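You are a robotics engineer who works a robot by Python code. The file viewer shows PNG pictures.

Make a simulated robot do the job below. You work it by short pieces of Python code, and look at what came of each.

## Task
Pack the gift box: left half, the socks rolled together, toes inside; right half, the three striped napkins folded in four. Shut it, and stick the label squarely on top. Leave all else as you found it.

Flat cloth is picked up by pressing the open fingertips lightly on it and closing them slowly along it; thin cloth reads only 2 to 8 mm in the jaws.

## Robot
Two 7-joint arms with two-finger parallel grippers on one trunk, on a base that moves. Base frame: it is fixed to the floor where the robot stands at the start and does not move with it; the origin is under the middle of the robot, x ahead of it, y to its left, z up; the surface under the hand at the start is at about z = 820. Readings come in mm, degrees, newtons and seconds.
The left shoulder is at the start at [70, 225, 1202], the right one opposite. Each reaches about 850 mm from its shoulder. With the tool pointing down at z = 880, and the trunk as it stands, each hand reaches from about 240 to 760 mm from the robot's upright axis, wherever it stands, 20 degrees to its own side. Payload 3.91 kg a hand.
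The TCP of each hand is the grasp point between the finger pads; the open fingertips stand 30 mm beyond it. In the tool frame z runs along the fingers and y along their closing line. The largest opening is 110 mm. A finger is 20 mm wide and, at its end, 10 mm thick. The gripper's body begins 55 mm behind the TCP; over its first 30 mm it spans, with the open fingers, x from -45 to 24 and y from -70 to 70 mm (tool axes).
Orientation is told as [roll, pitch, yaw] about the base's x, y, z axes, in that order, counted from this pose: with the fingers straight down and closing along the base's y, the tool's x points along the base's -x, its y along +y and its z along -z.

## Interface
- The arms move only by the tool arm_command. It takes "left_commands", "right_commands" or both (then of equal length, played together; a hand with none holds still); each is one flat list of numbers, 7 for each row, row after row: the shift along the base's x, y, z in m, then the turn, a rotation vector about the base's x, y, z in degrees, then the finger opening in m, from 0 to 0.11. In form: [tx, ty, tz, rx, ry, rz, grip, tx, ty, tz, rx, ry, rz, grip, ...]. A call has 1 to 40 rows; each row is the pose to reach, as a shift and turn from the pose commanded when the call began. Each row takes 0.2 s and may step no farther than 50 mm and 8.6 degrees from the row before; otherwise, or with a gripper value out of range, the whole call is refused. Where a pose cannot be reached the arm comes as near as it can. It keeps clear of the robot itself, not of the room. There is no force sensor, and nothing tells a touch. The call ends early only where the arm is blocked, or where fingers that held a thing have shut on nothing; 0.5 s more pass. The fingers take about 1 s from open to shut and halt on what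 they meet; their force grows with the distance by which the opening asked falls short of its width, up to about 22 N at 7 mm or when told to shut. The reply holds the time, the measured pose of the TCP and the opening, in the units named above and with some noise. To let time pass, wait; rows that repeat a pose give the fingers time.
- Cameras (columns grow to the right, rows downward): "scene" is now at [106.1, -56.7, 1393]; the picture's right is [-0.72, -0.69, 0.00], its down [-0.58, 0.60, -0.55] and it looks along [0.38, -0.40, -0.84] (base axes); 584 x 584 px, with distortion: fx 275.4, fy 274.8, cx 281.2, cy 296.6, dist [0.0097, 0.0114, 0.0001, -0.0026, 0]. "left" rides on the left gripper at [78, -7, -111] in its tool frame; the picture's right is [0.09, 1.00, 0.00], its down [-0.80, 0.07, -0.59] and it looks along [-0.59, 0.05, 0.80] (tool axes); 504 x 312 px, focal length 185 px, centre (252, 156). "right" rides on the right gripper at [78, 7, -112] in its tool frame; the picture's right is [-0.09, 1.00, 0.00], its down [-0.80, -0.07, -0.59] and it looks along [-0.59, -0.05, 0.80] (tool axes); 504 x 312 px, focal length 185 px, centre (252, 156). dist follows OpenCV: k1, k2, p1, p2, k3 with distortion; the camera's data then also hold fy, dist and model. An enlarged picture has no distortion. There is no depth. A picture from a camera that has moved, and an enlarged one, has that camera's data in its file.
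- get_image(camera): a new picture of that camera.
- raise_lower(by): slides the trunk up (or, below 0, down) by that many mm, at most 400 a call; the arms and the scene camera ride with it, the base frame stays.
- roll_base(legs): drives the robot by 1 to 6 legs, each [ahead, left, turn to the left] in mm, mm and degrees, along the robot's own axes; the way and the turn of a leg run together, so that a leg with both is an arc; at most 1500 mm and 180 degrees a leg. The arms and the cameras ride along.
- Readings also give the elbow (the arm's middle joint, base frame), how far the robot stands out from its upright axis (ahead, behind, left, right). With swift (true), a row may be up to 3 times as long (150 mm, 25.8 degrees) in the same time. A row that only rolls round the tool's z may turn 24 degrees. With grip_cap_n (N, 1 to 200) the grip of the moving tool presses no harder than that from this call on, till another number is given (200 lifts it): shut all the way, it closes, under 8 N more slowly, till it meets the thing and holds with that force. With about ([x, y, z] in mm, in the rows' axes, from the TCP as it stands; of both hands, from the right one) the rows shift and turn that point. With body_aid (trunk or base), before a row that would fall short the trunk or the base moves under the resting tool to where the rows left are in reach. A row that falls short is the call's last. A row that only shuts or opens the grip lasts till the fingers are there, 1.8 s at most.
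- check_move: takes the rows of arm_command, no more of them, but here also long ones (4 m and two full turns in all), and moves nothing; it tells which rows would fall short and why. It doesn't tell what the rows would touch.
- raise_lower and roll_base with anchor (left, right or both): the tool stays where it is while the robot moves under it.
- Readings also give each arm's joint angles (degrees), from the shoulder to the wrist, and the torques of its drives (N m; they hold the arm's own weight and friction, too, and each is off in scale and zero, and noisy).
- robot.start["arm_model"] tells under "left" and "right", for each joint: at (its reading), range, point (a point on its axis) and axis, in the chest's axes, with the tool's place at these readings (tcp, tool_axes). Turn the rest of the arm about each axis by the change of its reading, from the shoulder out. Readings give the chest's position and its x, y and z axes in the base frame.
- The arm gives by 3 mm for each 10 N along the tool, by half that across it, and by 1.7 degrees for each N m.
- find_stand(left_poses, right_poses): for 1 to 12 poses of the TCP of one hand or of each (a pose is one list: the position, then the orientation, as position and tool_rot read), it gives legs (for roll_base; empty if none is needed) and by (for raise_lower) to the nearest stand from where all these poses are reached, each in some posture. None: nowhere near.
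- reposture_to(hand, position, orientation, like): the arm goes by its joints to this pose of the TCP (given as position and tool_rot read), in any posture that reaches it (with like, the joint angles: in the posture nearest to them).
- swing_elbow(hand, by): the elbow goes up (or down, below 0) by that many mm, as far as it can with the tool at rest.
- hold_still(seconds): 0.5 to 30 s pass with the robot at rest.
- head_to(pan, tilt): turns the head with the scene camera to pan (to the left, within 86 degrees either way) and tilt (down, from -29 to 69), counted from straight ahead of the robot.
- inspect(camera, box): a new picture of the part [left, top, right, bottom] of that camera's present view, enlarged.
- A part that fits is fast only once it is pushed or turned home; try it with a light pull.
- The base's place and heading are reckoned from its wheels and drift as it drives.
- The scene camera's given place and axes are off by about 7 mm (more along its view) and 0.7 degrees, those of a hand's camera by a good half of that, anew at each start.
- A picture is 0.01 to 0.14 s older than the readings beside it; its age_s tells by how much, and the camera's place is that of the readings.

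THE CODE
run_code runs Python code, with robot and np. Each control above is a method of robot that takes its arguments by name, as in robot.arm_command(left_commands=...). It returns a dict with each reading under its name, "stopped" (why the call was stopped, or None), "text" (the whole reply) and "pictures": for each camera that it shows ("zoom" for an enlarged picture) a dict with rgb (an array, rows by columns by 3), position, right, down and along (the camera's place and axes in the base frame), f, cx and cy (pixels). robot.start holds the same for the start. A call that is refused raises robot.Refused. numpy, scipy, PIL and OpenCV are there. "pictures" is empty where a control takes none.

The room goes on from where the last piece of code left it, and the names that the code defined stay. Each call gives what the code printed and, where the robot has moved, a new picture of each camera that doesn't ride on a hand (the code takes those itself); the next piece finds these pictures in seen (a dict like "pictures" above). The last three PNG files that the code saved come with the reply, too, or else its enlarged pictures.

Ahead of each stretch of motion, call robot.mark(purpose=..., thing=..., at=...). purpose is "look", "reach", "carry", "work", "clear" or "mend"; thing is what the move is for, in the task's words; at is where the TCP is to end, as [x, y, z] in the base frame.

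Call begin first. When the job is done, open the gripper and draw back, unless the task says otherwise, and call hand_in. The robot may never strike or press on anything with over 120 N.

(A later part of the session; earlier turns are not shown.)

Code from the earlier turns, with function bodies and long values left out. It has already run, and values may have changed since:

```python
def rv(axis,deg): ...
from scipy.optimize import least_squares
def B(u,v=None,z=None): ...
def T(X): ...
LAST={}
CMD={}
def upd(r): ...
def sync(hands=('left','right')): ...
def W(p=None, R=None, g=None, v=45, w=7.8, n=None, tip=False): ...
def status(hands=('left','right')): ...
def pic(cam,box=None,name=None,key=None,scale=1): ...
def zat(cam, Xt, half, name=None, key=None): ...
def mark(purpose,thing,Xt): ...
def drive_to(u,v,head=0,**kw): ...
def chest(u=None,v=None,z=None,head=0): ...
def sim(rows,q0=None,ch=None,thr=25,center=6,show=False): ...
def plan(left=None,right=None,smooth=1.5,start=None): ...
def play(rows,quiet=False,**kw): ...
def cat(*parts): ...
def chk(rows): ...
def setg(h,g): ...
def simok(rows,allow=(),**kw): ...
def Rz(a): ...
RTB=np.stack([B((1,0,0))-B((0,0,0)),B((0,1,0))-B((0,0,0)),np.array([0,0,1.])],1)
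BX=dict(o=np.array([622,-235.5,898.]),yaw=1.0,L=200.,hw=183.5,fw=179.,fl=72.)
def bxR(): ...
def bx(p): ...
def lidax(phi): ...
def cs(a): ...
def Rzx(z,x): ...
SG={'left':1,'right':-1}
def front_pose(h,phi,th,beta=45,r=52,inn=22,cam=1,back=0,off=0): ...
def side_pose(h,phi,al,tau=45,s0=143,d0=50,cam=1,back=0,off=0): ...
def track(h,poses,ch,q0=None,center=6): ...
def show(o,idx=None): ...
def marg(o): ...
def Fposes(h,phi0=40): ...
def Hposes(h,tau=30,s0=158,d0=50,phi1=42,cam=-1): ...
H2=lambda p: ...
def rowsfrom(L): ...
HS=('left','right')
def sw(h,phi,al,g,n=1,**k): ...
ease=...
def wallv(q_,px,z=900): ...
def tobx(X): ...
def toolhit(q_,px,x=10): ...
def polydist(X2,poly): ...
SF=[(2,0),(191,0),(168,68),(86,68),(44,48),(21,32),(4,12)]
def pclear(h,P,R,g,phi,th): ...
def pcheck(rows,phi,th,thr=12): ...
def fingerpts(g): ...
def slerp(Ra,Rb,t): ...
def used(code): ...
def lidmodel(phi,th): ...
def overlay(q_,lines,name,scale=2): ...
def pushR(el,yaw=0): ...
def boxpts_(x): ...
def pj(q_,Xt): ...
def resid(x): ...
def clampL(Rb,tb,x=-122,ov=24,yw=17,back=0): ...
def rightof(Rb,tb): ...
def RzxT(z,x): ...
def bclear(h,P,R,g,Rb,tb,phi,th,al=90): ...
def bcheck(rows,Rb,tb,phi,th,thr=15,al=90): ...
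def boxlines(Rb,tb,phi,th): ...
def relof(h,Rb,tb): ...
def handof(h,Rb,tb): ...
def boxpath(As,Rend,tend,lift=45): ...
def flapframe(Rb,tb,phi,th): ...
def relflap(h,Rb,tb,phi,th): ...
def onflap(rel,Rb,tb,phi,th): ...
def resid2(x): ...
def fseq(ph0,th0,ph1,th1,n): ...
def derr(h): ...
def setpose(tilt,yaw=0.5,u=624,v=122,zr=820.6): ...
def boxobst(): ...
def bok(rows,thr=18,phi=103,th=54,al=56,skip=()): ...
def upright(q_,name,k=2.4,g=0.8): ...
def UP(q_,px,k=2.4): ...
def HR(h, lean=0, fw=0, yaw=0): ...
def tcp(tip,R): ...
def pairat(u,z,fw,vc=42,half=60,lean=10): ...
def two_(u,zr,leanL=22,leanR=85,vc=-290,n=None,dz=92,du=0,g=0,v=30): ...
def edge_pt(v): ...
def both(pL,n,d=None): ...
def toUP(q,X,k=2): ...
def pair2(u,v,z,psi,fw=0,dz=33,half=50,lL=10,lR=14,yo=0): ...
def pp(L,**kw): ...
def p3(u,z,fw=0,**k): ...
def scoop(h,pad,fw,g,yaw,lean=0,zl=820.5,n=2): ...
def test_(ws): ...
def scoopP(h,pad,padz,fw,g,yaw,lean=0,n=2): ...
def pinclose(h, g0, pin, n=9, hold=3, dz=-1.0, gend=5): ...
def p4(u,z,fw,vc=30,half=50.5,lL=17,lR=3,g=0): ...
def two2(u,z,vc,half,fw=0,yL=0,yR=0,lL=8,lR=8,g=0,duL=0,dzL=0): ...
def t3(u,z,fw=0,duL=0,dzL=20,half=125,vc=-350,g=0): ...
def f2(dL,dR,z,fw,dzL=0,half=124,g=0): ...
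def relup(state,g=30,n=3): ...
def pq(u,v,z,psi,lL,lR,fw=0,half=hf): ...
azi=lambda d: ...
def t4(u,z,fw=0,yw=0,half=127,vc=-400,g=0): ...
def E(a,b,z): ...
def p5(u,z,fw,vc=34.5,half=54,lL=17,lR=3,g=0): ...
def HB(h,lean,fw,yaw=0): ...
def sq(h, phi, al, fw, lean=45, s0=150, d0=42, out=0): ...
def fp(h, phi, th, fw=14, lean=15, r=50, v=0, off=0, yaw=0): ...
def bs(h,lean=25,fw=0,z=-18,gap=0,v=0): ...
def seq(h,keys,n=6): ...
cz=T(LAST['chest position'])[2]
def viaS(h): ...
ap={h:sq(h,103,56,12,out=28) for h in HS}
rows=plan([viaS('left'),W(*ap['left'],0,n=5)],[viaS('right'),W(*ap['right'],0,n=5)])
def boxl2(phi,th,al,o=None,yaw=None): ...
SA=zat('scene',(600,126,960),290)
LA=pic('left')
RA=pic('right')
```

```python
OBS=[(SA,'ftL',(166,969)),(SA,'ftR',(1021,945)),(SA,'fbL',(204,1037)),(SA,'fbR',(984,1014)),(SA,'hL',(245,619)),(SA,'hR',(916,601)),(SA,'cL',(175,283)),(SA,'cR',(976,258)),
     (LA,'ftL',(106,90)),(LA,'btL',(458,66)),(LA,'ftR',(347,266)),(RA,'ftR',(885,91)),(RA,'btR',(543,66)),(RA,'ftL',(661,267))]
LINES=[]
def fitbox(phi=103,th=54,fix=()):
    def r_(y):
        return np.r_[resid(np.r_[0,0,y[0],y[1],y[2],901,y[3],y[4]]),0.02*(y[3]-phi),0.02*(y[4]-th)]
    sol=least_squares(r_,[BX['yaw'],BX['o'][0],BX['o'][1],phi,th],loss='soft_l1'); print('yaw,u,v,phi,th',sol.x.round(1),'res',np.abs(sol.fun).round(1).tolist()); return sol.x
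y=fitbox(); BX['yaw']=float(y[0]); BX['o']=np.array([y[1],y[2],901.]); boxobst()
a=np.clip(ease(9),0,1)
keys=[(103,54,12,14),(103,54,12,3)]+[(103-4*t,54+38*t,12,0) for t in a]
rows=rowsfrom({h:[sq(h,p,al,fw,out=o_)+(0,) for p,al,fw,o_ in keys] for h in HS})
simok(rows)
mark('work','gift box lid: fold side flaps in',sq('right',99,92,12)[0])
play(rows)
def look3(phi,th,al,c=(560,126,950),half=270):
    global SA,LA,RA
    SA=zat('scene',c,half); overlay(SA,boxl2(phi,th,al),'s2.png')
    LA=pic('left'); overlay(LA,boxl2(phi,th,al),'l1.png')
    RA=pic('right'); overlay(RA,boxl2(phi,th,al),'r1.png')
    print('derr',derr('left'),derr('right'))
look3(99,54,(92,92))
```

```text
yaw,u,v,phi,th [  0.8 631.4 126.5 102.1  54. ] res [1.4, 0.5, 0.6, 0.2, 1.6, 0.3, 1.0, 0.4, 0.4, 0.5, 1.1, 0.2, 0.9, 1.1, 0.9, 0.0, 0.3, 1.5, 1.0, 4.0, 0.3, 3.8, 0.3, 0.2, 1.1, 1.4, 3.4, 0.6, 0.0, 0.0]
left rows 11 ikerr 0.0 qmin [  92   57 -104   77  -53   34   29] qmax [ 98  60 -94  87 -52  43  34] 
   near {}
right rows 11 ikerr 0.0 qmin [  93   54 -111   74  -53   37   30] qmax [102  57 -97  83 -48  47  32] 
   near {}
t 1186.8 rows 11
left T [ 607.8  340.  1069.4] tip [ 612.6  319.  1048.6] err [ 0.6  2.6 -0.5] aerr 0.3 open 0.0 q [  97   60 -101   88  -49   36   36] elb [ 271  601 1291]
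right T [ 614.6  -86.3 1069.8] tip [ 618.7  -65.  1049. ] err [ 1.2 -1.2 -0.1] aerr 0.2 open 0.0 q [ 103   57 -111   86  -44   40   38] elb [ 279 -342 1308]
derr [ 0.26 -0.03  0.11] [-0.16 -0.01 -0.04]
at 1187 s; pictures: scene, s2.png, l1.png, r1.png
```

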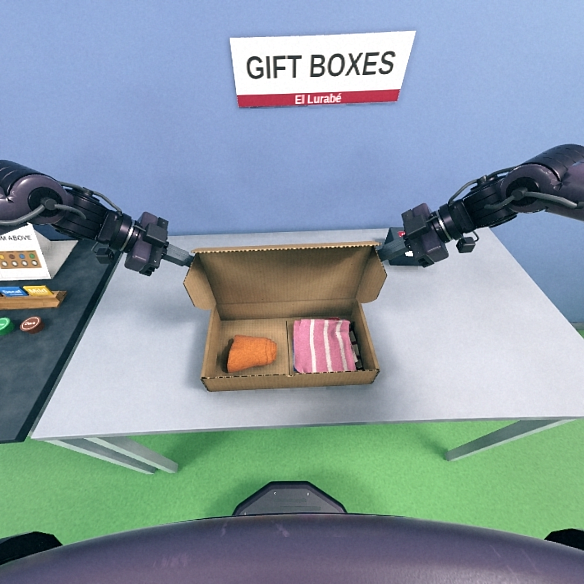

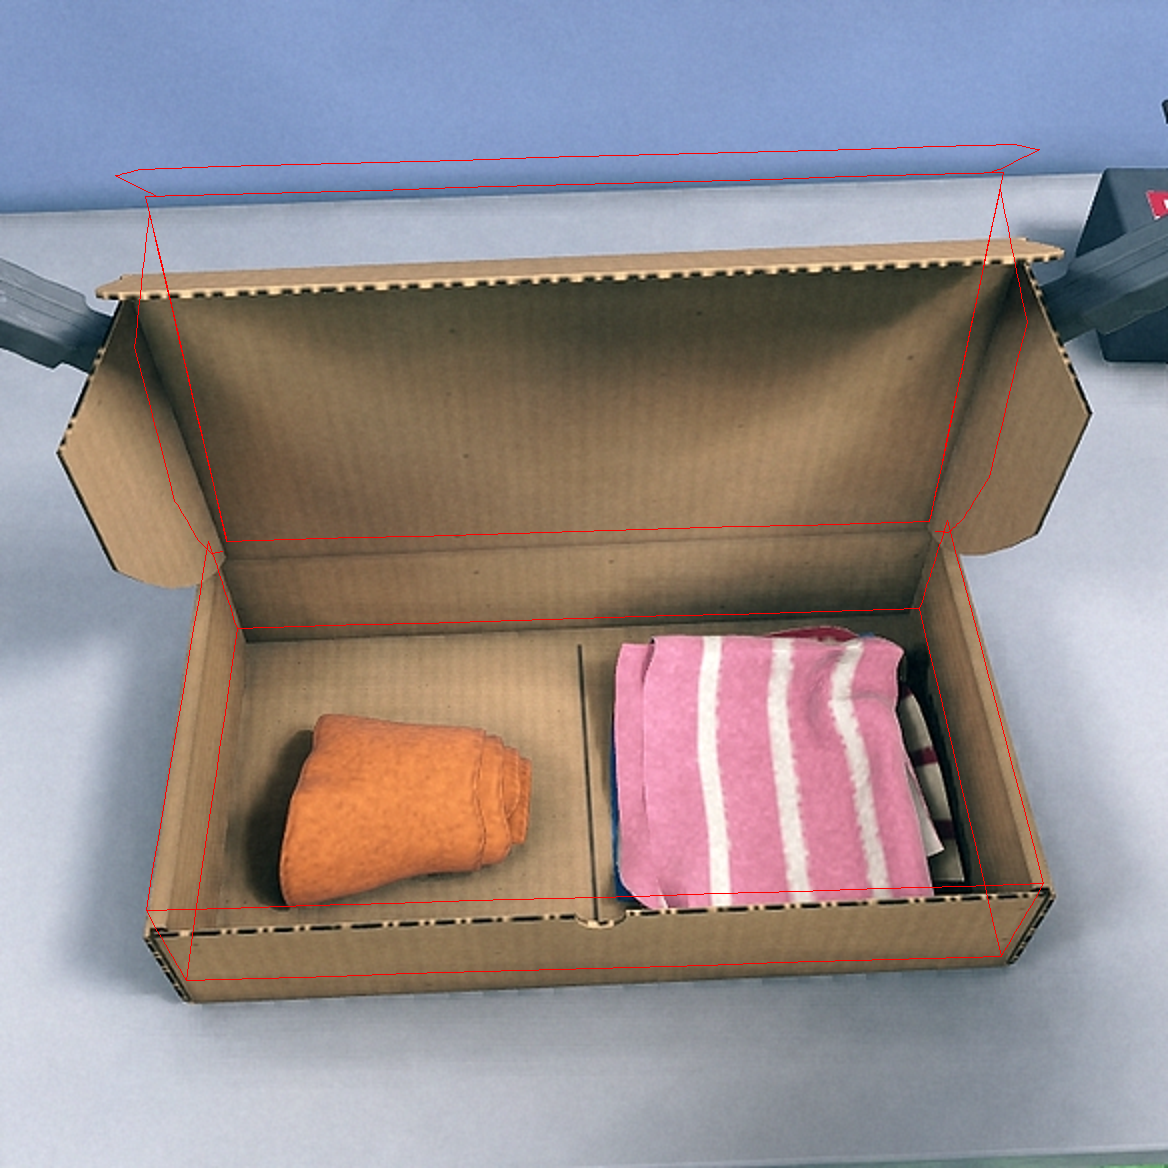

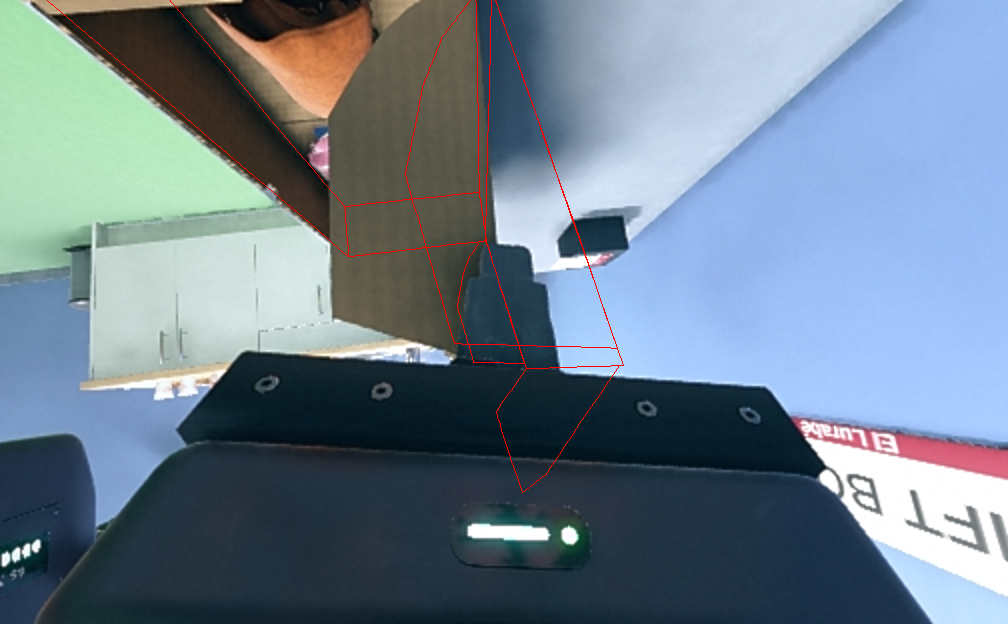

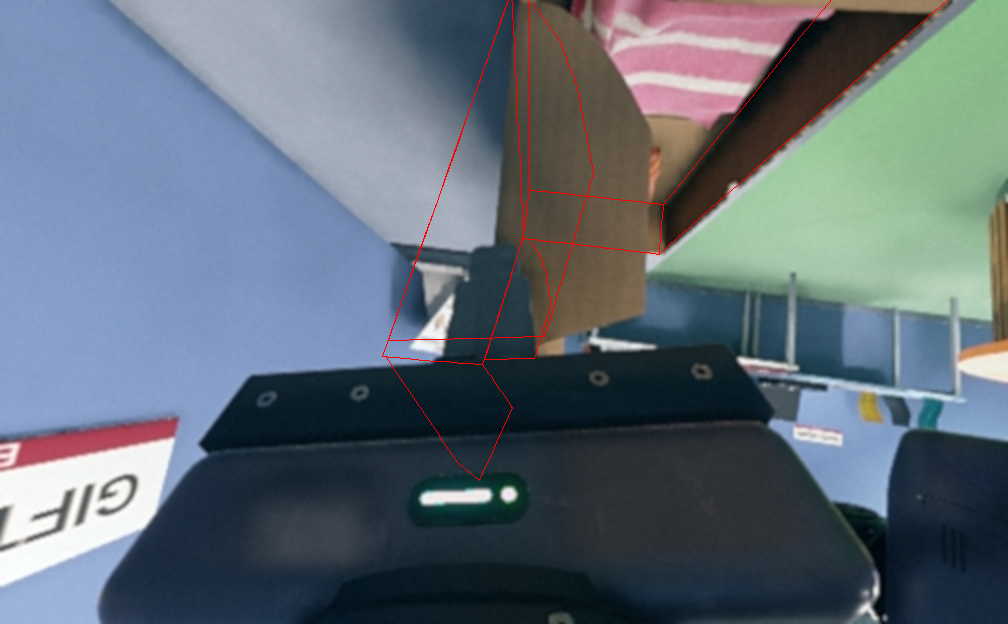

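```python
def minclear(h,p,R,g,phi,th,al,skip=()):
    r_=bclear(h,B(p),R,g,bxR(),BX['o'],phi,th,al)
    own='sideL' if h=='left' else 'sideR'
    return min((round(v),k) for k,v in r_.items() if k!=('finger',own) and k not in skip)
for cam in (-1,1):
  for tau in (25,32,40,48):
    for s0,d0 in ((160,50),(160,58),(150,56)):
        kw=dict(tau=tau,s0=s0,d0=d0,cam=cam)
        out=[minclear('right',*side_pose('right',p,al,back=bk,**kw),g,p,54,al) for p,al,bk,g in [(103,55,45,30),(103,55,0,30),(100,75,0,3),(97,92,0,3),(40,92,0,3),(32,92,0,3),(27,92,0,3)]]
        print(cam,tau,s0,d0,[(a,k[0][0]+':'+k[1]) for a,k in out])
```

```text
-1 25 160 50 [(32, 'f:front'), (19, 'b:front'), (8, 'b:front'), (3, 'b:front'), (3, 'b:front'), (3, 'b:front'), (3, 'b:front')]
-1 25 160 58 [(39, 'f:front'), (25, 'b:front'), (14, 'b:front'), (8, 'b:front'), (8, 'b:front'), (8, 'b:front'), (8, 'b:front')]
-1 25 150 56 [(38, 'b:front'), (27, 'b:front'), (15, 'b:front'), (7, 'b:front'), (7, 'b:front'), (7, 'b:front'), (7, 'b:front')]
-1 32 160 50 [(39, 'f:front'), (25, 'b:front'), (16, 'b:front'), (9, 'b:front'), (9, 'b:front'), (9, 'b:front'), (9, 'b:front')]
-1 32 160 58 [(46, 'f:front'), (32, 'b:front'), (23, 'b:front'), (15, 'b:front'), (15, 'b:front'), (15, 'b:front'), (9, 'f:wF')]
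-1 32 150 56 [(49, 'b:front'), (33, 'b:sideR'), (26, 'b:front'), (18, 'b:front'), (18, 'b:front'), (9, 'b:wF'), (6, 'f:wF')]
-1 40 160 50 [(46, 'f:front'), (26, 'f:lid'), (22, 'f:lid'), (18, 'b:front'), (18, 'b:front'), (8, 'b:wF'), (6, 'b:wF')]
-1 40 160 58 [(52, 'f:front'), (33, 'f:lid'), (30, 'f:lid'), (25, 'b:front'), (20, 'b:wF'), (12, 'b:wF'), (4, 'f:wF')]
-1 40 150 56 [(57, 'f:front'), (31, 'f:lid'), (28, 'f:lid'), (27, 'f:lid'), (11, 'b:wF'), (2, 'b:wF'), (0, 'b:wF')]
-1 48 160 50 [(52, 'f:front'), (24, 'f:lid'), (19, 'f:lid'), (19, 'f:lid'), (14, 'b:wF'), (0, 'b:wF'), (-15, 'w:table')]
-1 48 160 58 [(58, 'f:front'), (31, 'f:lid'), (27, 'f:lid'), (27, 'f:lid'), (10, 'b:wF'), (4, 'b:wF'), (-22, 'w:table')]
-1 48 150 56 [(61, 'f:lid'), (29, 'f:lid'), (25, 'f:lid'), (25, 'f:lid'), (3, 'b:wF'), (-4, 'b:wR'), (-25, 'w:table')]
1 25 160 50 [(30, 'b:front'), (0, 'b:front'), (0, 'b:front'), (4, 'b:front'), (4, 'b:front'), (4, 'b:front'), (1, 'c:table')]
1 25 160 58 [(34, 'b:front'), (5, 'b:front'), (0, 'b:front'), (-1, 'b:front'), (-1, 'b:front'), (-1, 'b:front'), (-7, 'c:table')]
1 25 150 56 [(25, 'b:front'), (7, 'b:front'), (1, 'b:front'), (0, 'b:front'), (0, 'b:front'), (0, 'b:front'), (-9, 'c:table')]
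1 32 160 50 [(37, 'b:front'), (4, 'b:front'), (1, 'b:front'), (0, 'b:front'), (0, 'b:front'), (0, 'b:front'), (-14, 'c:table')]
1 32 160 58 [(43, 'b:front'), (11, 'b:front'), (4, 'b:front'), (0, 'b:front'), (0, 'b:front'), (0, 'b:front'), (-21, 'c:table')]
1 32 150 56 [(36, 'b:front'), (15, 'b:front'), (6, 'b:front'), (1, 'b:front'), (1, 'b:front'), (0, 'c:table'), (-23, 'c:table')]
1 40 160 50 [(46, 'f:front'), (13, 'b:front'), (6, 'b:front'), (0, 'b:front'), (0, 'b:front'), (-5, 'c:table'), (-28, 'c:table')]
1 40 160 58 [(52, 'f:front'), (21, 'b:front'), (10, 'b:front'), (6, 'b:front'), (6, 'b:front'), (-12, 'c:table'), (-35, 'c:table')]
1 40 150 56 [(48, 'b:front'), (22, 'b:front'), (15, 'b:front'), (9, 'b:front'), (9, 'b:front'), (-15, 'c:table'), (-38, 'c:table')]
1 48 160 50 [(52, 'f:front'), (23, 'b:front'), (12, 'b:front'), (7, 'b:front'), (7, 'b:front'), (-18, 'c:table'), (-39, 'c:table')]
1 48 160 58 [(58, 'f:front'), (30, 'b:front'), (19, 'b:front'), (12, 'b:front'), (11, 'c:table'), (-25, 'c:table'), (-46, 'c:table')]
1 48 150 56 [(61, 'b:front'), (29, 'f:lid'), (24, 'b:front'), (19, 'b:front'), (6, 'c:table'), (-28, 'c:table'), (-49, 'c:table')]
at 1187 s; pictures: none, as the robot has not moved
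```

```python
SP=dict(tau=32,s0=160,d0=58,cam=-1)
for bu,czz in [(36,cz),(-20,cz),(-70,cz),(-110,cz),(36,1360),(-20,1360),(-70,1360),(-70,1200),(-110,1200)]:
    ch=chest(bu,126,czz)
    for h in ('right',):
        st=(T(CMD[h][0])+[bu-36,0,czz-cz],CMD[h][1])
        k1=[st,side_pose(h,103,55,back=55,**SP),side_pose(h,103,55,**SP),side_pose(h,97,92,**SP),side_pose(h,75,92,**SP),side_pose(h,53,92,**SP),side_pose(h,32,92,**SP),side_pose(h,32,92,back=55,**SP)]
        o=track(h,seq(h,k1,8),ch); print(bu,czz,h,*marg(o)); print('    ',[o[i][0].round().astype(int).tolist() for i in (15,23,39,47,55)],o[-1][2].round())
```

```text
36 1275.2 right [47 66 24  9  9 50 13] 0.0 33.0
     [[105, 49, -106, 88, -64, 15, -81], [109, 43, -108, 104, -70, -10, -29], [48, 59, -109, 130, 74, -51, -146], [-3, 45, -67, 112, 70, -6, -153], [-19, 44, -58, 117, 68, 4, -159]] [  41. -292. 1057.]
-20 1275.2 right [56 60 30 18 12 54 18] 0.0 21.0
     [[103, 39, -107, 70, -63, 21, -87], [105, 37, -106, 89, -68, -8, -37], [63, 59, -114, 123, 53, -57, -123], [14, 45, -78, 105, 71, -15, -146], [-6, 44, -63, 112, 67, -5, -154]] [  36. -293. 1049.]
-70 1275.2 right [59 50 26 27 14 57 24] 0.0 18.0
     [[101, 27, -110, 48, -64, 29, -94], [102, 30, -104, 74, -67, -5, -45], [67, 57, -110, 116, 34, -56, -106], [29, 44, -88, 97, 70, -23, -138], [8, 44, -70, 106, 67, -12, -148]] [  37. -293. 1051.]
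-110 1275.2 right [62 34 18 22 16 61 29] 0.0 18.0
     [[99, 11, -129, 24, -57, 50, -93], [99, 24, -103, 59, -67, -3, -53], [69, 54, -106, 109, 22, -54, -97], [38, 42, -95, 90, 68, -28, -130], [19, 44, -78, 100, 67, -18, -143]] [  39. -290. 1059.]
36 1360 right [49 58 33 20 12 54 23] 0.0 20.0
     [[90, 49, -100, 85, -59, 8, -86], [90, 44, -99, 100, -67, -23, -36], [34, 53, -103, 116, 70, -42, -139], [-3, 36, -67, 92, 69, 1, -144], [-17, 35, -58, 97, 67, 11, -149]] [  41. -255. 1114.]
-20 1360 right [60 58 32 29 14 58 27] 0.0 17.0
     [[91, 39, -101, 67, -59, 14, -92], [88, 38, -97, 86, -65, -19, -44], [47, 52, -107, 109, 58, -47, -125], [11, 36, -77, 85, 70, -7, -137], [-6, 35, -63, 92, 66, 3, -145]] [  34. -256. 1106.]
-70 1360 right [66 49 29 38 15 62 32] 0.0 18.0
     [[90, 26, -105, 45, -60, 22, -98], [87, 31, -95, 71, -64, -16, -52], [53, 50, -106, 102, 45, -48, -113], [23, 34, -86, 77, 69, -15, -129], [5, 35, -69, 86, 66, -3, -140]] [  32. -254. 1106.]
-70 1200 right [51 46 20 19 12 54 17] 0.0 19.0
     [[111, 23, -118, 46, -67, 38, -93], [114, 28, -111, 73, -70, 5, -43], [82, 63, -109, 125, 7, -61, -86], [37, 50, -92, 111, 72, -31, -143], [12, 50, -71, 120, 69, -20, -155]] [  48. -316. 1001.]
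-110 1200 right [56 32  5 23 14 51 24] 0.0 18.0
     [[107, 9, -138, 25, -55, 60, -88], [110, 21, -110, 58, -70, 7, -50], [81, 59, -104, 117, -1, -57, -80], [48, 48, -99, 104, 68, -36, -134], [25, 50, -80, 114, 68, -27, -148]] [  52. -315. 1016.]
at 1187 s; pictures: none, as the robot has not moved
```

```python
def fork(h,phi,th,fw=30,lean=10,r=48,g=62,off=0,v=0):
    # near finger's pad edge on the front flap's outer face
    R=HB(h,lean,fw); Rt=bxR().T@RTB.T@R
    s,n=lidax(phi);c,si=cs(th);f=c*s+si*n;m=-si*s+c*n
    Pc=BX['L']*s+r*f+np.array([0,v,0.])-(1.5+off)*m
    far=np.sign(Rt[0,1])
    cen=np.array([0,-far*g/2,30.])@Rt.T
    pts=np.array([(x,-far*(g/2+y),z) for x in(-10,10) for y,z in((0,30),(6,30),(10,26))])@Rt.T
    p=Pc-cen; p=p-m*((pts-cen)@m).max()
    return bx(p),R
o_save=BX['o'].copy(); BX['o']=np.array([624.,126,901])
for bu,czz in [(0,cz),(0,1320),(-20,cz),(-20,1320),(15,1320)]:
    ch=chest(bu,126,czz); h='right'
    st=(T(CMD[h][0])+[bu-36,-70,czz-cz],CMD[h][1])
    k1=[st,side_pose(h,103,55,back=55,**SP),side_pose(h,103,55,**SP),side_pose(h,97,92,**SP),side_pose(h,75,92,**SP),side_pose(h,53,92,**SP),side_pose(h,33,92,**SP),side_pose(h,33,92,back=55,**SP)]
    o=track(h,seq(h,k1,8),ch); print(bu,czz,'pinch',*marg(o),o[-1][0].round())
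    pb,Rb_=k1[-1]; Rm=HB(h,10,45,60)
    k2=[k1[-1],(pb+[-5,-90,30],slerp(Rb_,Rm,0.5)),(pb+[0,-70,110],Rm),(fork(h,33,54)[0]+[0,-40,40],fork(h,33,54)[1]),fork(h,33,54),fork(h,25,108),fork(h,15,108)]
    o2=track(h,seq(h,k2,8),ch,o[-1][0]); print('    fork',*marg(o2),o2[31][0].round(),o2[-1][0].round())
    k3=[k1[-1],(pb+[-5,-90,30],slerp(Rb_,Rm,0.5)),(pb+[30,-70,130],Rm),(bs(h)[0]+[0,-30,100],bs(h)[1]),bs(h)]
    o3=track(h,seq(h,k3,8),ch,o[-1][0]); print('    back',*marg(o3),o3[-1][0].round())
BX['o']=o_save
```

```text
0 1275.2 pinch [54 63 29 14 11 52 15] 0.0 25.0 [ -12.   45.  -61.  116.   68.   -2. -157.]
    fork [ 2  2 75  4 19 82 20] 71.9 20.0 [-64. 145.  62. 131. -49. -20.  85.] [-64. 145.  43. 127. -25. -23.  71.]
    back [ 2  2 88  8 19 80 20] 156.1 18.0 [-64. 145.  44. 101. -26.  13.  72.]
0 1320 pinch [54 64 31 19 13 54 20] 0.0 20.0 [ -12.   41.  -61.  106.   67.    2. -152.]
    fork [53 45 37  9  9 68 24] 0.0 24.0 [  99.   23. -109.  123.  -64.  -31.   92.] [ 71.  29. -98. 110. -56. -47.  64.]
    back [53 20 31 14 14 77 24] 0.0 20.0 [  77.   -3. -116.   23.  -51.   38.   40.]
-20 1275.2 pinch [56 61 29 17 12 53 17] 0.0 22.0 [  -7.   45.  -63.  114.   68.   -5. -155.]
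    fork [58 42 38 10  8 77 21] 0.0 20.0 [ 108.   24. -109.  122.  -64.  -22.   92.] [  84.   27. -103.  111.  -60.  -38.   73.]
    back [58 18 23 10 12 69 21] 0.0 23.0 [  83.   -5. -124.   23.  -48.   46.   47.]
-20 1320 pinch [59 62 30 22 13 55 22] 0.0 17.0 [  -7.   41.  -63.  104.   67.   -1. -150.]
    fork [58 48 39 13  9 70 26] 0.0 21.0 [  97.   25. -108.  119.  -64.  -31.   87.] [ 70.  29. -97. 107. -55. -45.  60.]
    back [58 16 11 16 15 63 26] 0.0 26.0 [  78.   -7. -136.   19.  -32.   52.   60.]
15 1320 pinch [51 64 31 17 12 53 19] 0.0 22.0 [ -15.   41.  -60.  108.   67.    4. -153.]
    fork [49 40 36  6  9 66 23] 0.0 28.0 [ 101.   22. -111.  125.  -65.  -32.   96.] [  71.   29. -100.  113.  -58.  -49.   67.]
    back [49 25 43 12 14 89 23] 0.0 20.0 [  76.    2. -104.   32.  -57.   26.   35.]
at 1187 s; pictures: none, as the robot has not moved
```

```python
mark('mend','gift box lid: side flaps',(615,-165,1115))
def outw(h,d,dz=0,du=0): return W(T(CMD[h][0])+np.array([du,SG[h]*d,dz]),CMD[h][1],0)
rows=pp([(3,(outw('left',14),outw('right',14))),(3,(outw('left',42),outw('right',42))),(3,(outw('left',80,10),outw('right',80,10)))],smooth=0.6)
play(rows)
drive_to(12,126,0); upd(robot.raise_lower(by=45)); sync(); setg('left',0); setg('right',0); status()
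print(T(LAST['chest position']))
look3(102,54,(56,56),c=(600,126,960),half=290)
```

```text
t 1190.5 rows 10
left T [ 607.5  418.2 1080.3] tip [ 612.2  397.1 1059.5] err [0.2 0.7 0.4] aerr 0.2 open 0.0 q [ 102   63 -107   80  -56   45   25] elb [ 256  610 1302]
right T [ 614.1 -164.9 1079.5] tip [ 618.2 -143.6 1058.7] err [ 0.7  0.2 -0.4] aerr 0.1 open 0.0 q [ 107   60 -116   78  -50   49   27] elb [ 264 -351 1316]
base [ 15.  126.4   0. ] 0.2 None [630.0, 260.0, 550.0, 550.0]
left T [ 583.1  419.8 1125.1] tip [ 587.9  398.7 1104.3] err [0. 0. 0.] aerr 0.0 open 0.0 q [ 103   63 -108   80  -56   45   25] elb [ 231  610 1347]
right T [ 589.9 -163.9 1124.4] tip [ 594.  -142.7 1103.6] err [0. 0. 0.] aerr 0.0 open 0.0 q [ 108   60 -117   78  -50   50   27] elb [ 240 -350 1362]
[  16.85  126.43 1319.3 ]
derr [0. 0. 0.] [0. 0. 0.]
at 1193 s; pictures: scene, s2.png, l1.png, r1.png
```

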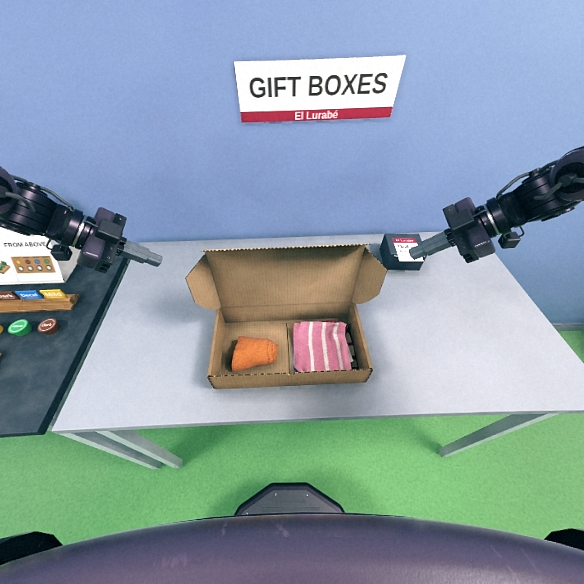

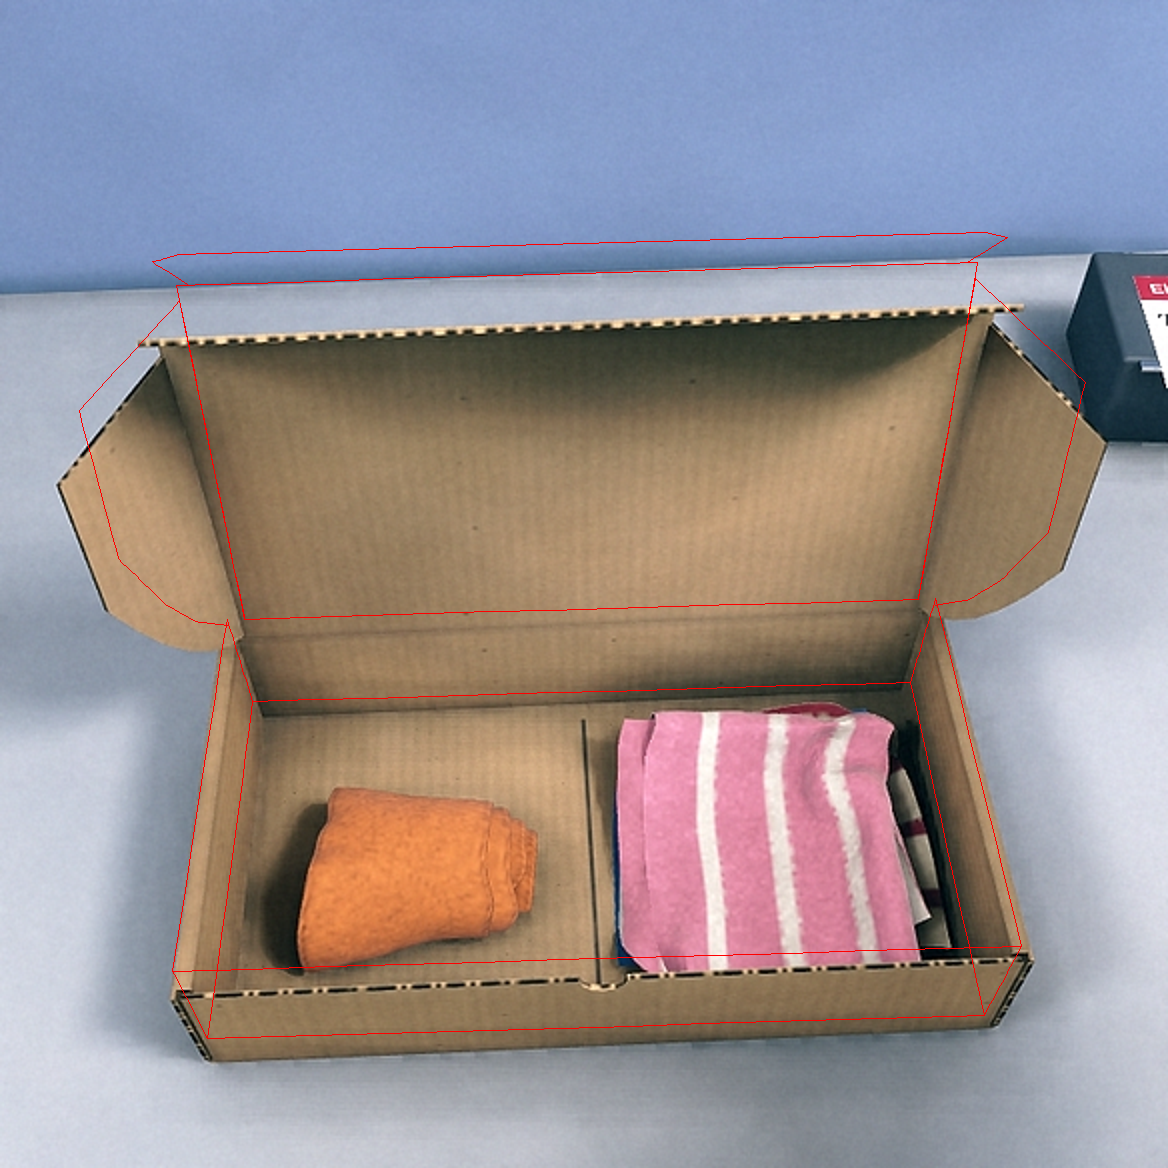

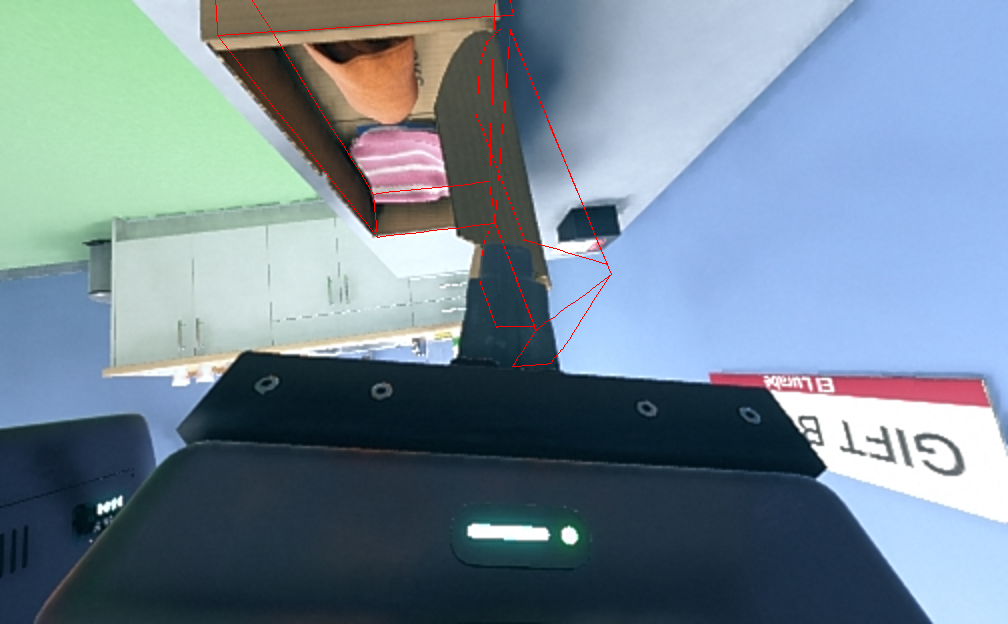

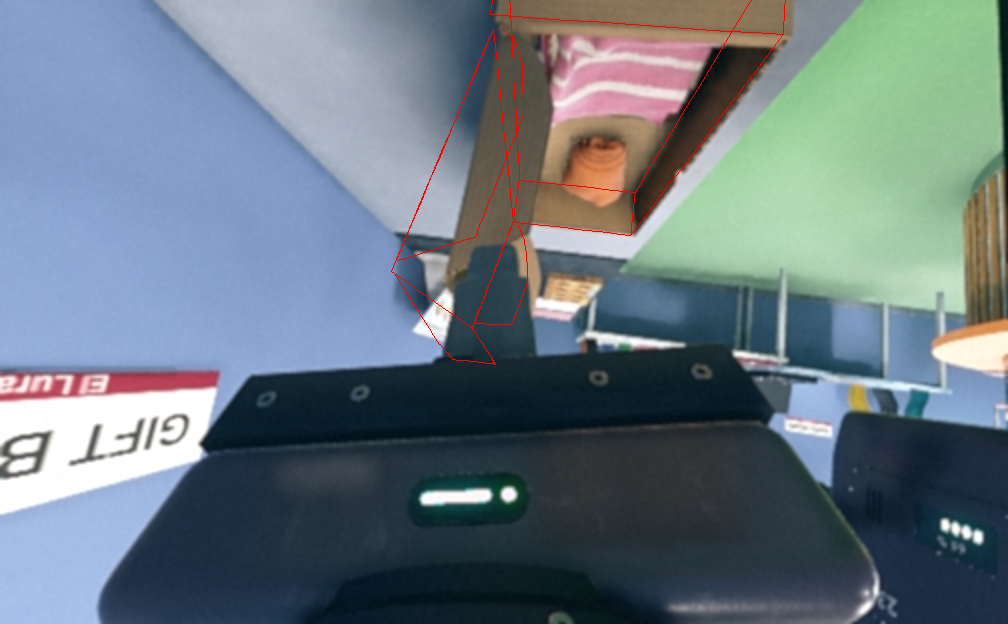

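```python
OBS=[(SA,'ftL',(172,993)),(SA,'ftR',(1033,957)),(SA,'fbL',(208,1062)),(SA,'fbR',(995,1026)),(SA,'hL',(243,638)),(SA,'hR',(920,610)),(SA,'cL',(160,346)),(SA,'cR',(993,314)),
     (LA,'ftL',(202,41)),(LA,'btL',(498,17)),(LA,'ftR',(376,236)),(RA,'ftR',(792,37)),(RA,'btR',(497,15)),(RA,'ftL',(635,235)),(LA,'cL',(549,287)),(RA,'cR',(448,281))]
LINES=[(SA,'tR','tL',(300,338)),(SA,'tR','tL',(850,315))]
y=fitbox(91,54); BX['yaw']=float(y[0]); BX['o']=np.array([y[1],y[2],901.]); boxobst(); PH,TH_=y[3],y[4]
def sidecorner(sg,phi,al):
    s,n=lidax(phi);e=np.array([0,sg,0.]); c,si=cs(al); return bx(168*s+68*(c*e+si*n)+183*e)
def fital(sg,obs,phi):
    sol=least_squares(lambda a:np.concatenate([(pj(q_,sidecorner(sg,phi,a[0]))-H2(px))*np.linalg.norm(B(sidecorner(sg,phi,a[0]))-q_['position'])/q_['f'] for q_,px in obs]),[56.]); print(sol.x.round(1),sol.fun.round(1)); return float(sol.x[0])
AL={'left':fital(1,[(SA,(58,485)),(LA,(457,235))],PH),'right':fital(-1,[(SA,(1107,443)),(RA,(527,235))],PH)}
overlay(SA,boxl2(PH,TH_,(AL['left'],AL['right'])),'s2.png')
```

```text
yaw,u,v,phi,th [  1.6 622.9 126.7  92.   51. ] res [1.1, 0.0, 1.8, 0.2, 0.9, 1.5, 2.0, 0.4, 0.9, 1.8, 0.4, 1.3, 0.8, 1.0, 2.4, 0.8, 1.1, 1.2, 0.6, 1.5, 3.1, 2.6, 1.8, 5.3, 0.6, 0.3, 3.5, 0.3, 1.3, 0.9, 0.6, 2.3, 0.5, 0.5, 0.0, 0.1]
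[51.7] [-0.6 -0.2 -1.1 -0.2]
[51.8] [ 1.7  0.5  2.9 -2.7]
at 1193 s; pictures: s2.png
```

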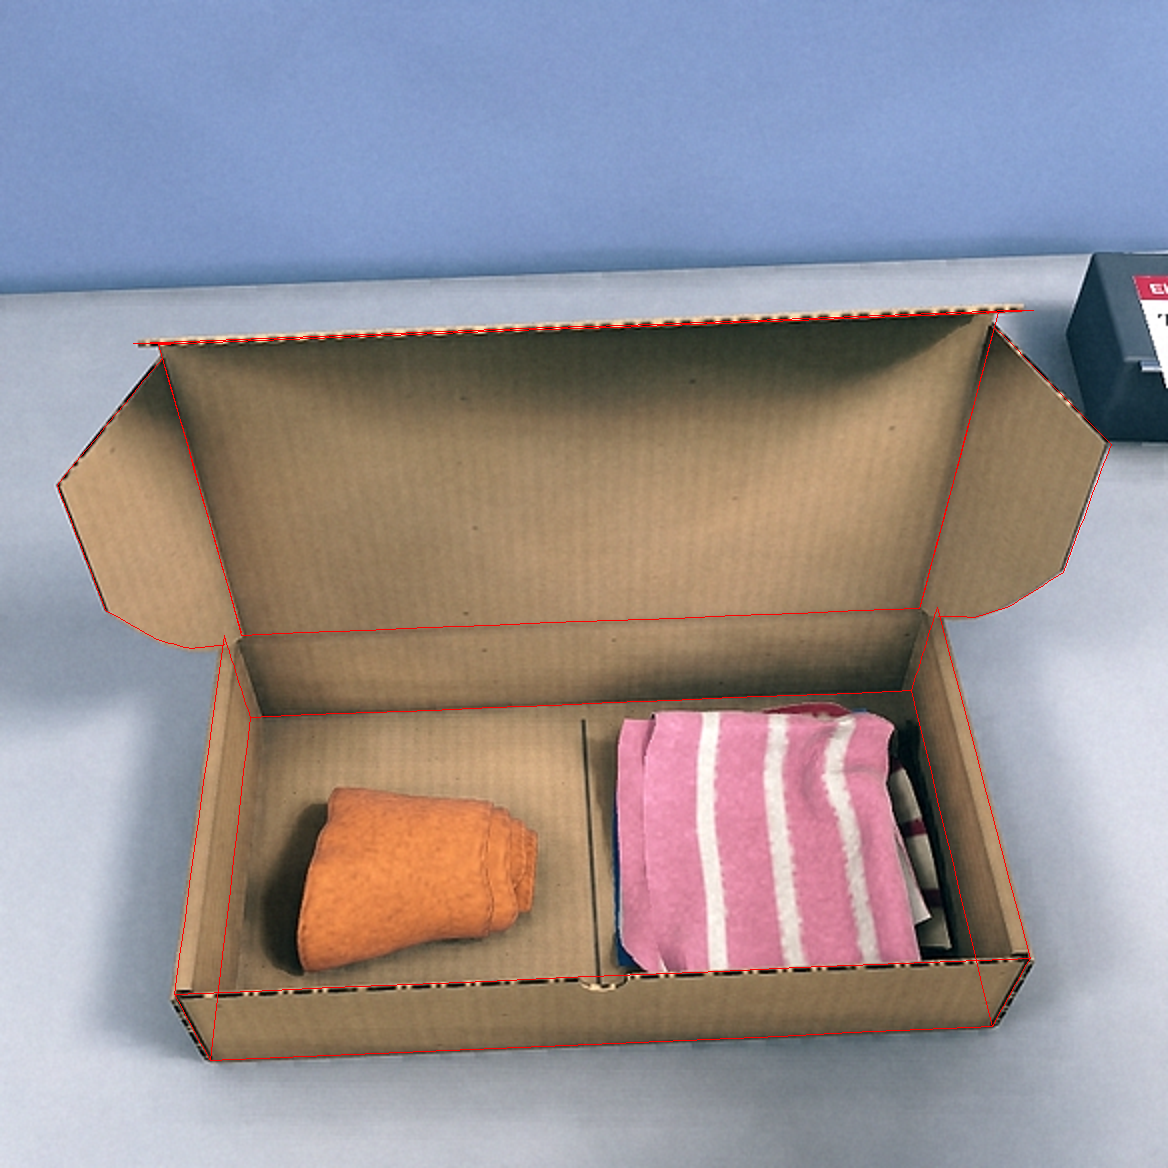

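```python
def viaP(h,bk=52):
    p,R=side_pose(h,PH,52,back=bk,**SP); p0=T(CMD[h][0])
    return [W((p+p0)/2+np.array([-20,SG[h]*12,18]),slerp(CMD[h][1],R,0.55),18,n=7),W(p,R,32,n=6)]
rows=plan(viaP('left'),viaP('right'))
simok(rows); bok(rows,thr=10,phi=PH,th=52,al=52)
mark('reach','gift box lid: side flaps',side_pose('right',PH,52,**SP)[0])
play(rows)
look3(PH,52,(52,52),c=(580,126,980),half=300)
```

```text
left rows 19 ikerr 0.0 qmin [ 102   61 -109   79  -65    2  -82] qmax [ 111   65 -103  108  -57   45   23] 
   near {}
right rows 19 ikerr 0.0 qmin [ 103   58 -115   76  -65    6  -87] qmax [ 112   64 -104  103  -52   49   23] 
   near {}
t 1197.4 rows 19
left T [ 555.5  359.7 1107.8] tip [ 567.3  350.2 1081.9] err [-0.6 -0.5  0.4] aerr 0.3 open 31.9 q [ 119   63 -122  110  -49    6  -78] elb [ 219  611 1384]
right T [ 568.4 -110.4 1107.7] tip [ 579.7 -100.3 1081.8] err [-1.  -0.1  0.3] aerr 0.3 open 31.9 q [ 120   61 -125  106  -47   10  -82] elb [ 226 -353 1391]
derr [-0.07  0.28  0.12] [-0.02  0.1   0.28]
at 1197 s; pictures: scene, s2.png, l1.png, r1.png
```

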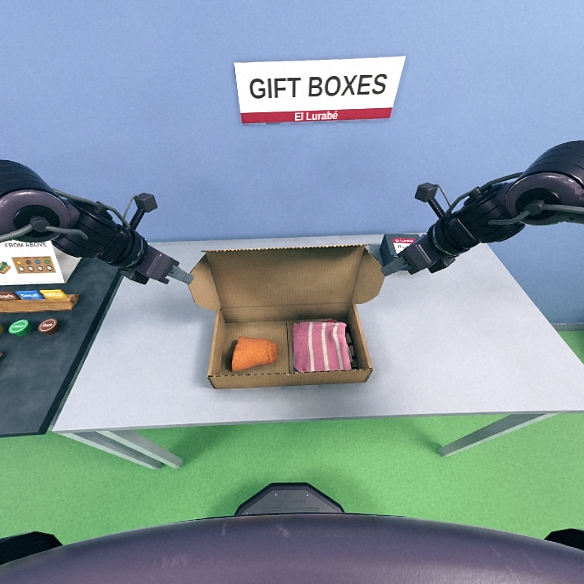

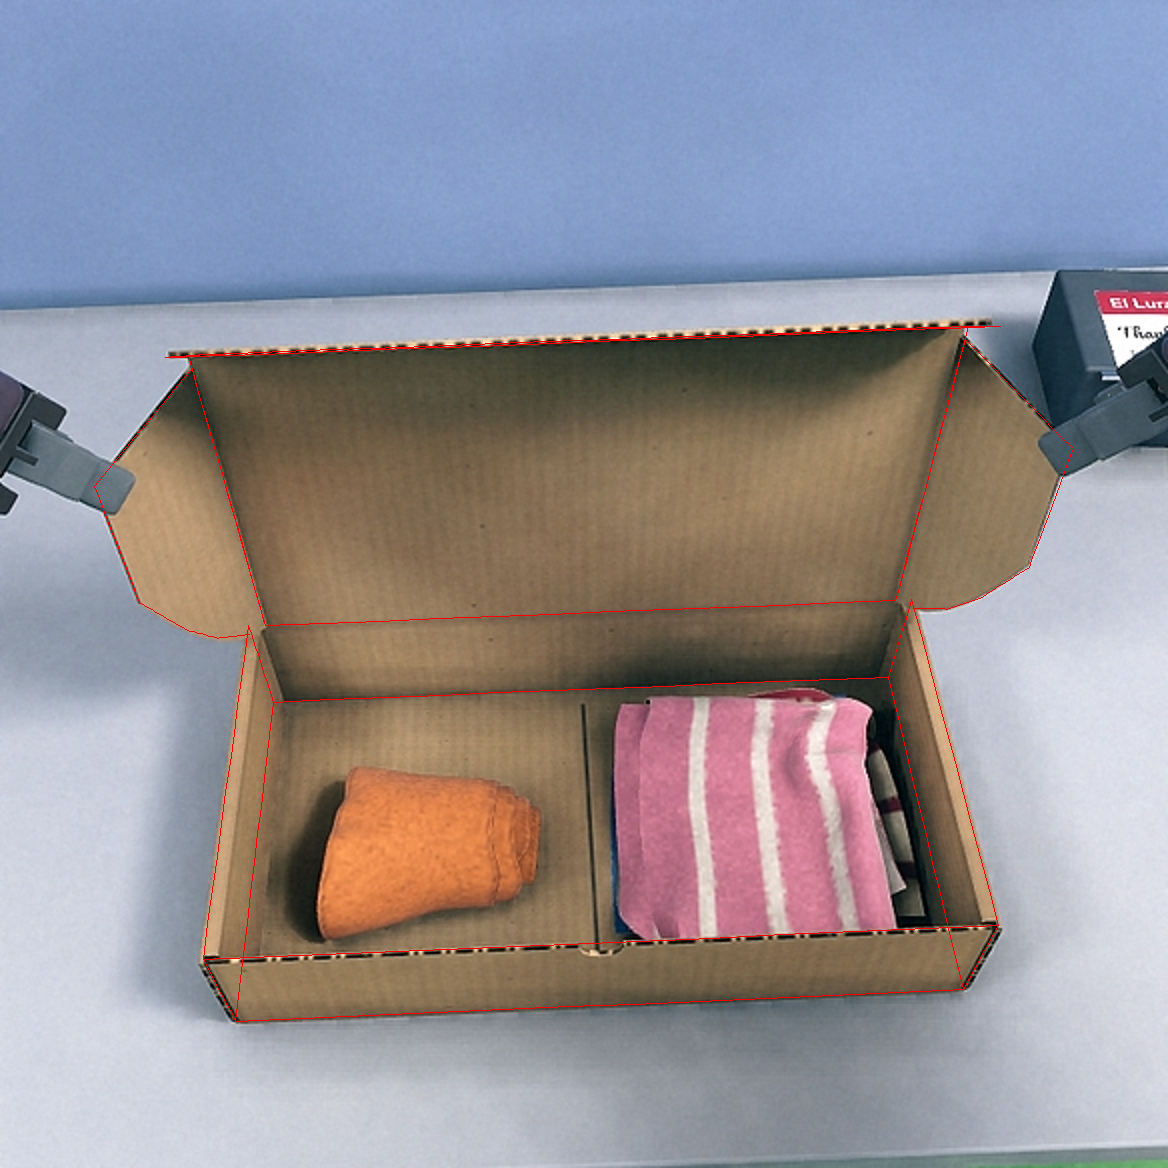

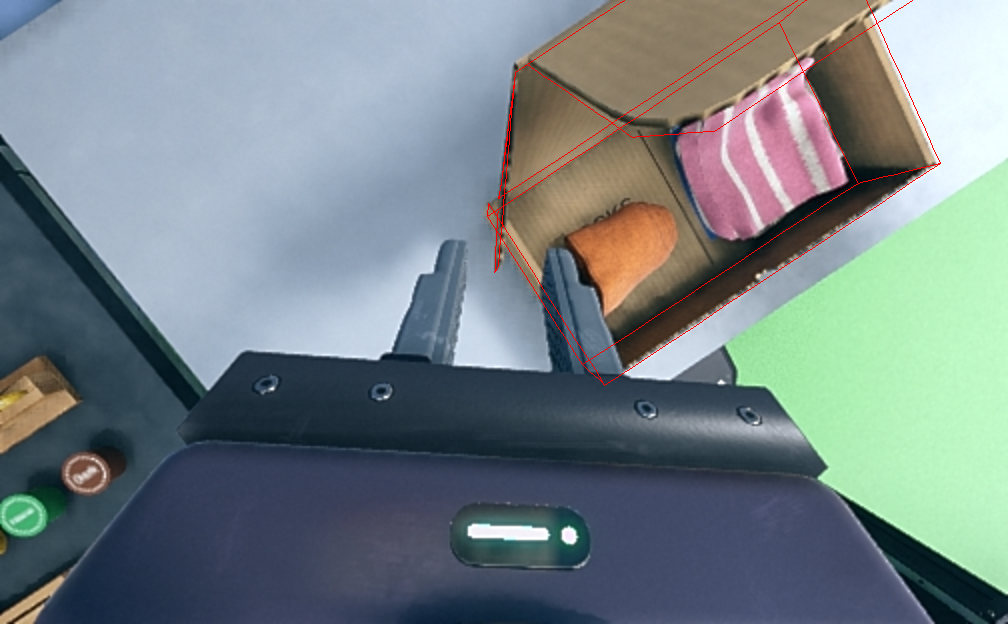

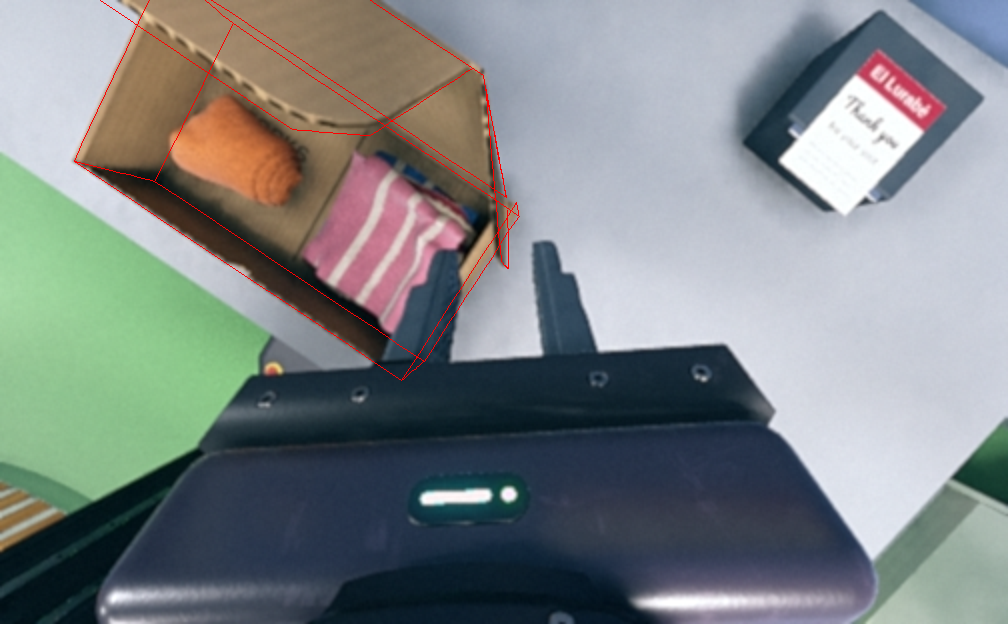

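```python
rows=rowsfrom({h:[side_pose(h,PH,52,back=b_,**SP)+(g_,) for b_,g_ in [(44,32),(30,30),(15,26),(5,22),(0,18),(0,0)]] for h in HS})
simok(rows); play(rows,grip_cap_n=22); setg('left',0); setg('right',0)
look3(PH,52,(52,52),c=(580,126,980),half=300)
a=np.clip(ease(10),0,1)
fold=[(PH-6*t,52+40*t) for t in a]
swing=[(p,92) for p in np.r_[86-(86-33)*np.clip(ease(22),0,1)]]
r1=rowsfrom({h:[side_pose(h,p,al,**SP)+(0,) for p,al in fold] for h in HS})
r2=rowsfrom({h:[side_pose(h,p,al,**SP)+(0,) for p,al in swing] for h in HS})
sim(cat(r1,r2)); print(chk(cat(r1,r2)))
```

```text
left rows 6 ikerr 0.0 qmin [  97   60 -118  103  -50   -1  -83] qmax [ 113   63 -105  108  -49    4  -79] 
   near {}
right rows 6 ikerr 0.0 qmin [  98   58 -120   98  -50    3  -88] qmax [ 114   61 -106  104  -48    8  -84] 
   near {}
t 1199.4 rows 6
left T [ 576.8  343.8 1063. ] tip [ 588.6  334.3 1037.1] err [ 0.1 -0.1  0.5] aerr 0.4 open 2.5 q [ 111   57 -123  104  -43    3  -78] elb [ 250  595 1374]
right T [ 588.5  -93.2 1063.3] tip [ 599.7  -83.  1037.4] err [-0.5 -0.4  0.8] aerr 0.3 open 2.5 q [ 112   55 -125  101  -40    7  -82] elb [ 256 -336 1380]
derr [-0.01  0.36  0.22] [0.17 0.13 0.18]
left rows 32 ikerr 0.0 qmin [   0   39 -142  101  -66  -70 -152] qmax [107  59 -70 129  80  -1 -26] 
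   near {('body', 'wallL'): (24, 30), ('body', 'wallF'): (20, 30)}
right rows 32 ikerr 0.0 qmin [   8   44 -124  101  -62  -61 -144] qmax [108  64 -78 127  76   4 -35] 
   near {('body', 'wallR'): (15, 30), ('body', 'wallF'): (13, 30)}
True
at 1199 s; pictures: scene, s2.png, l1.png, r1.png
```

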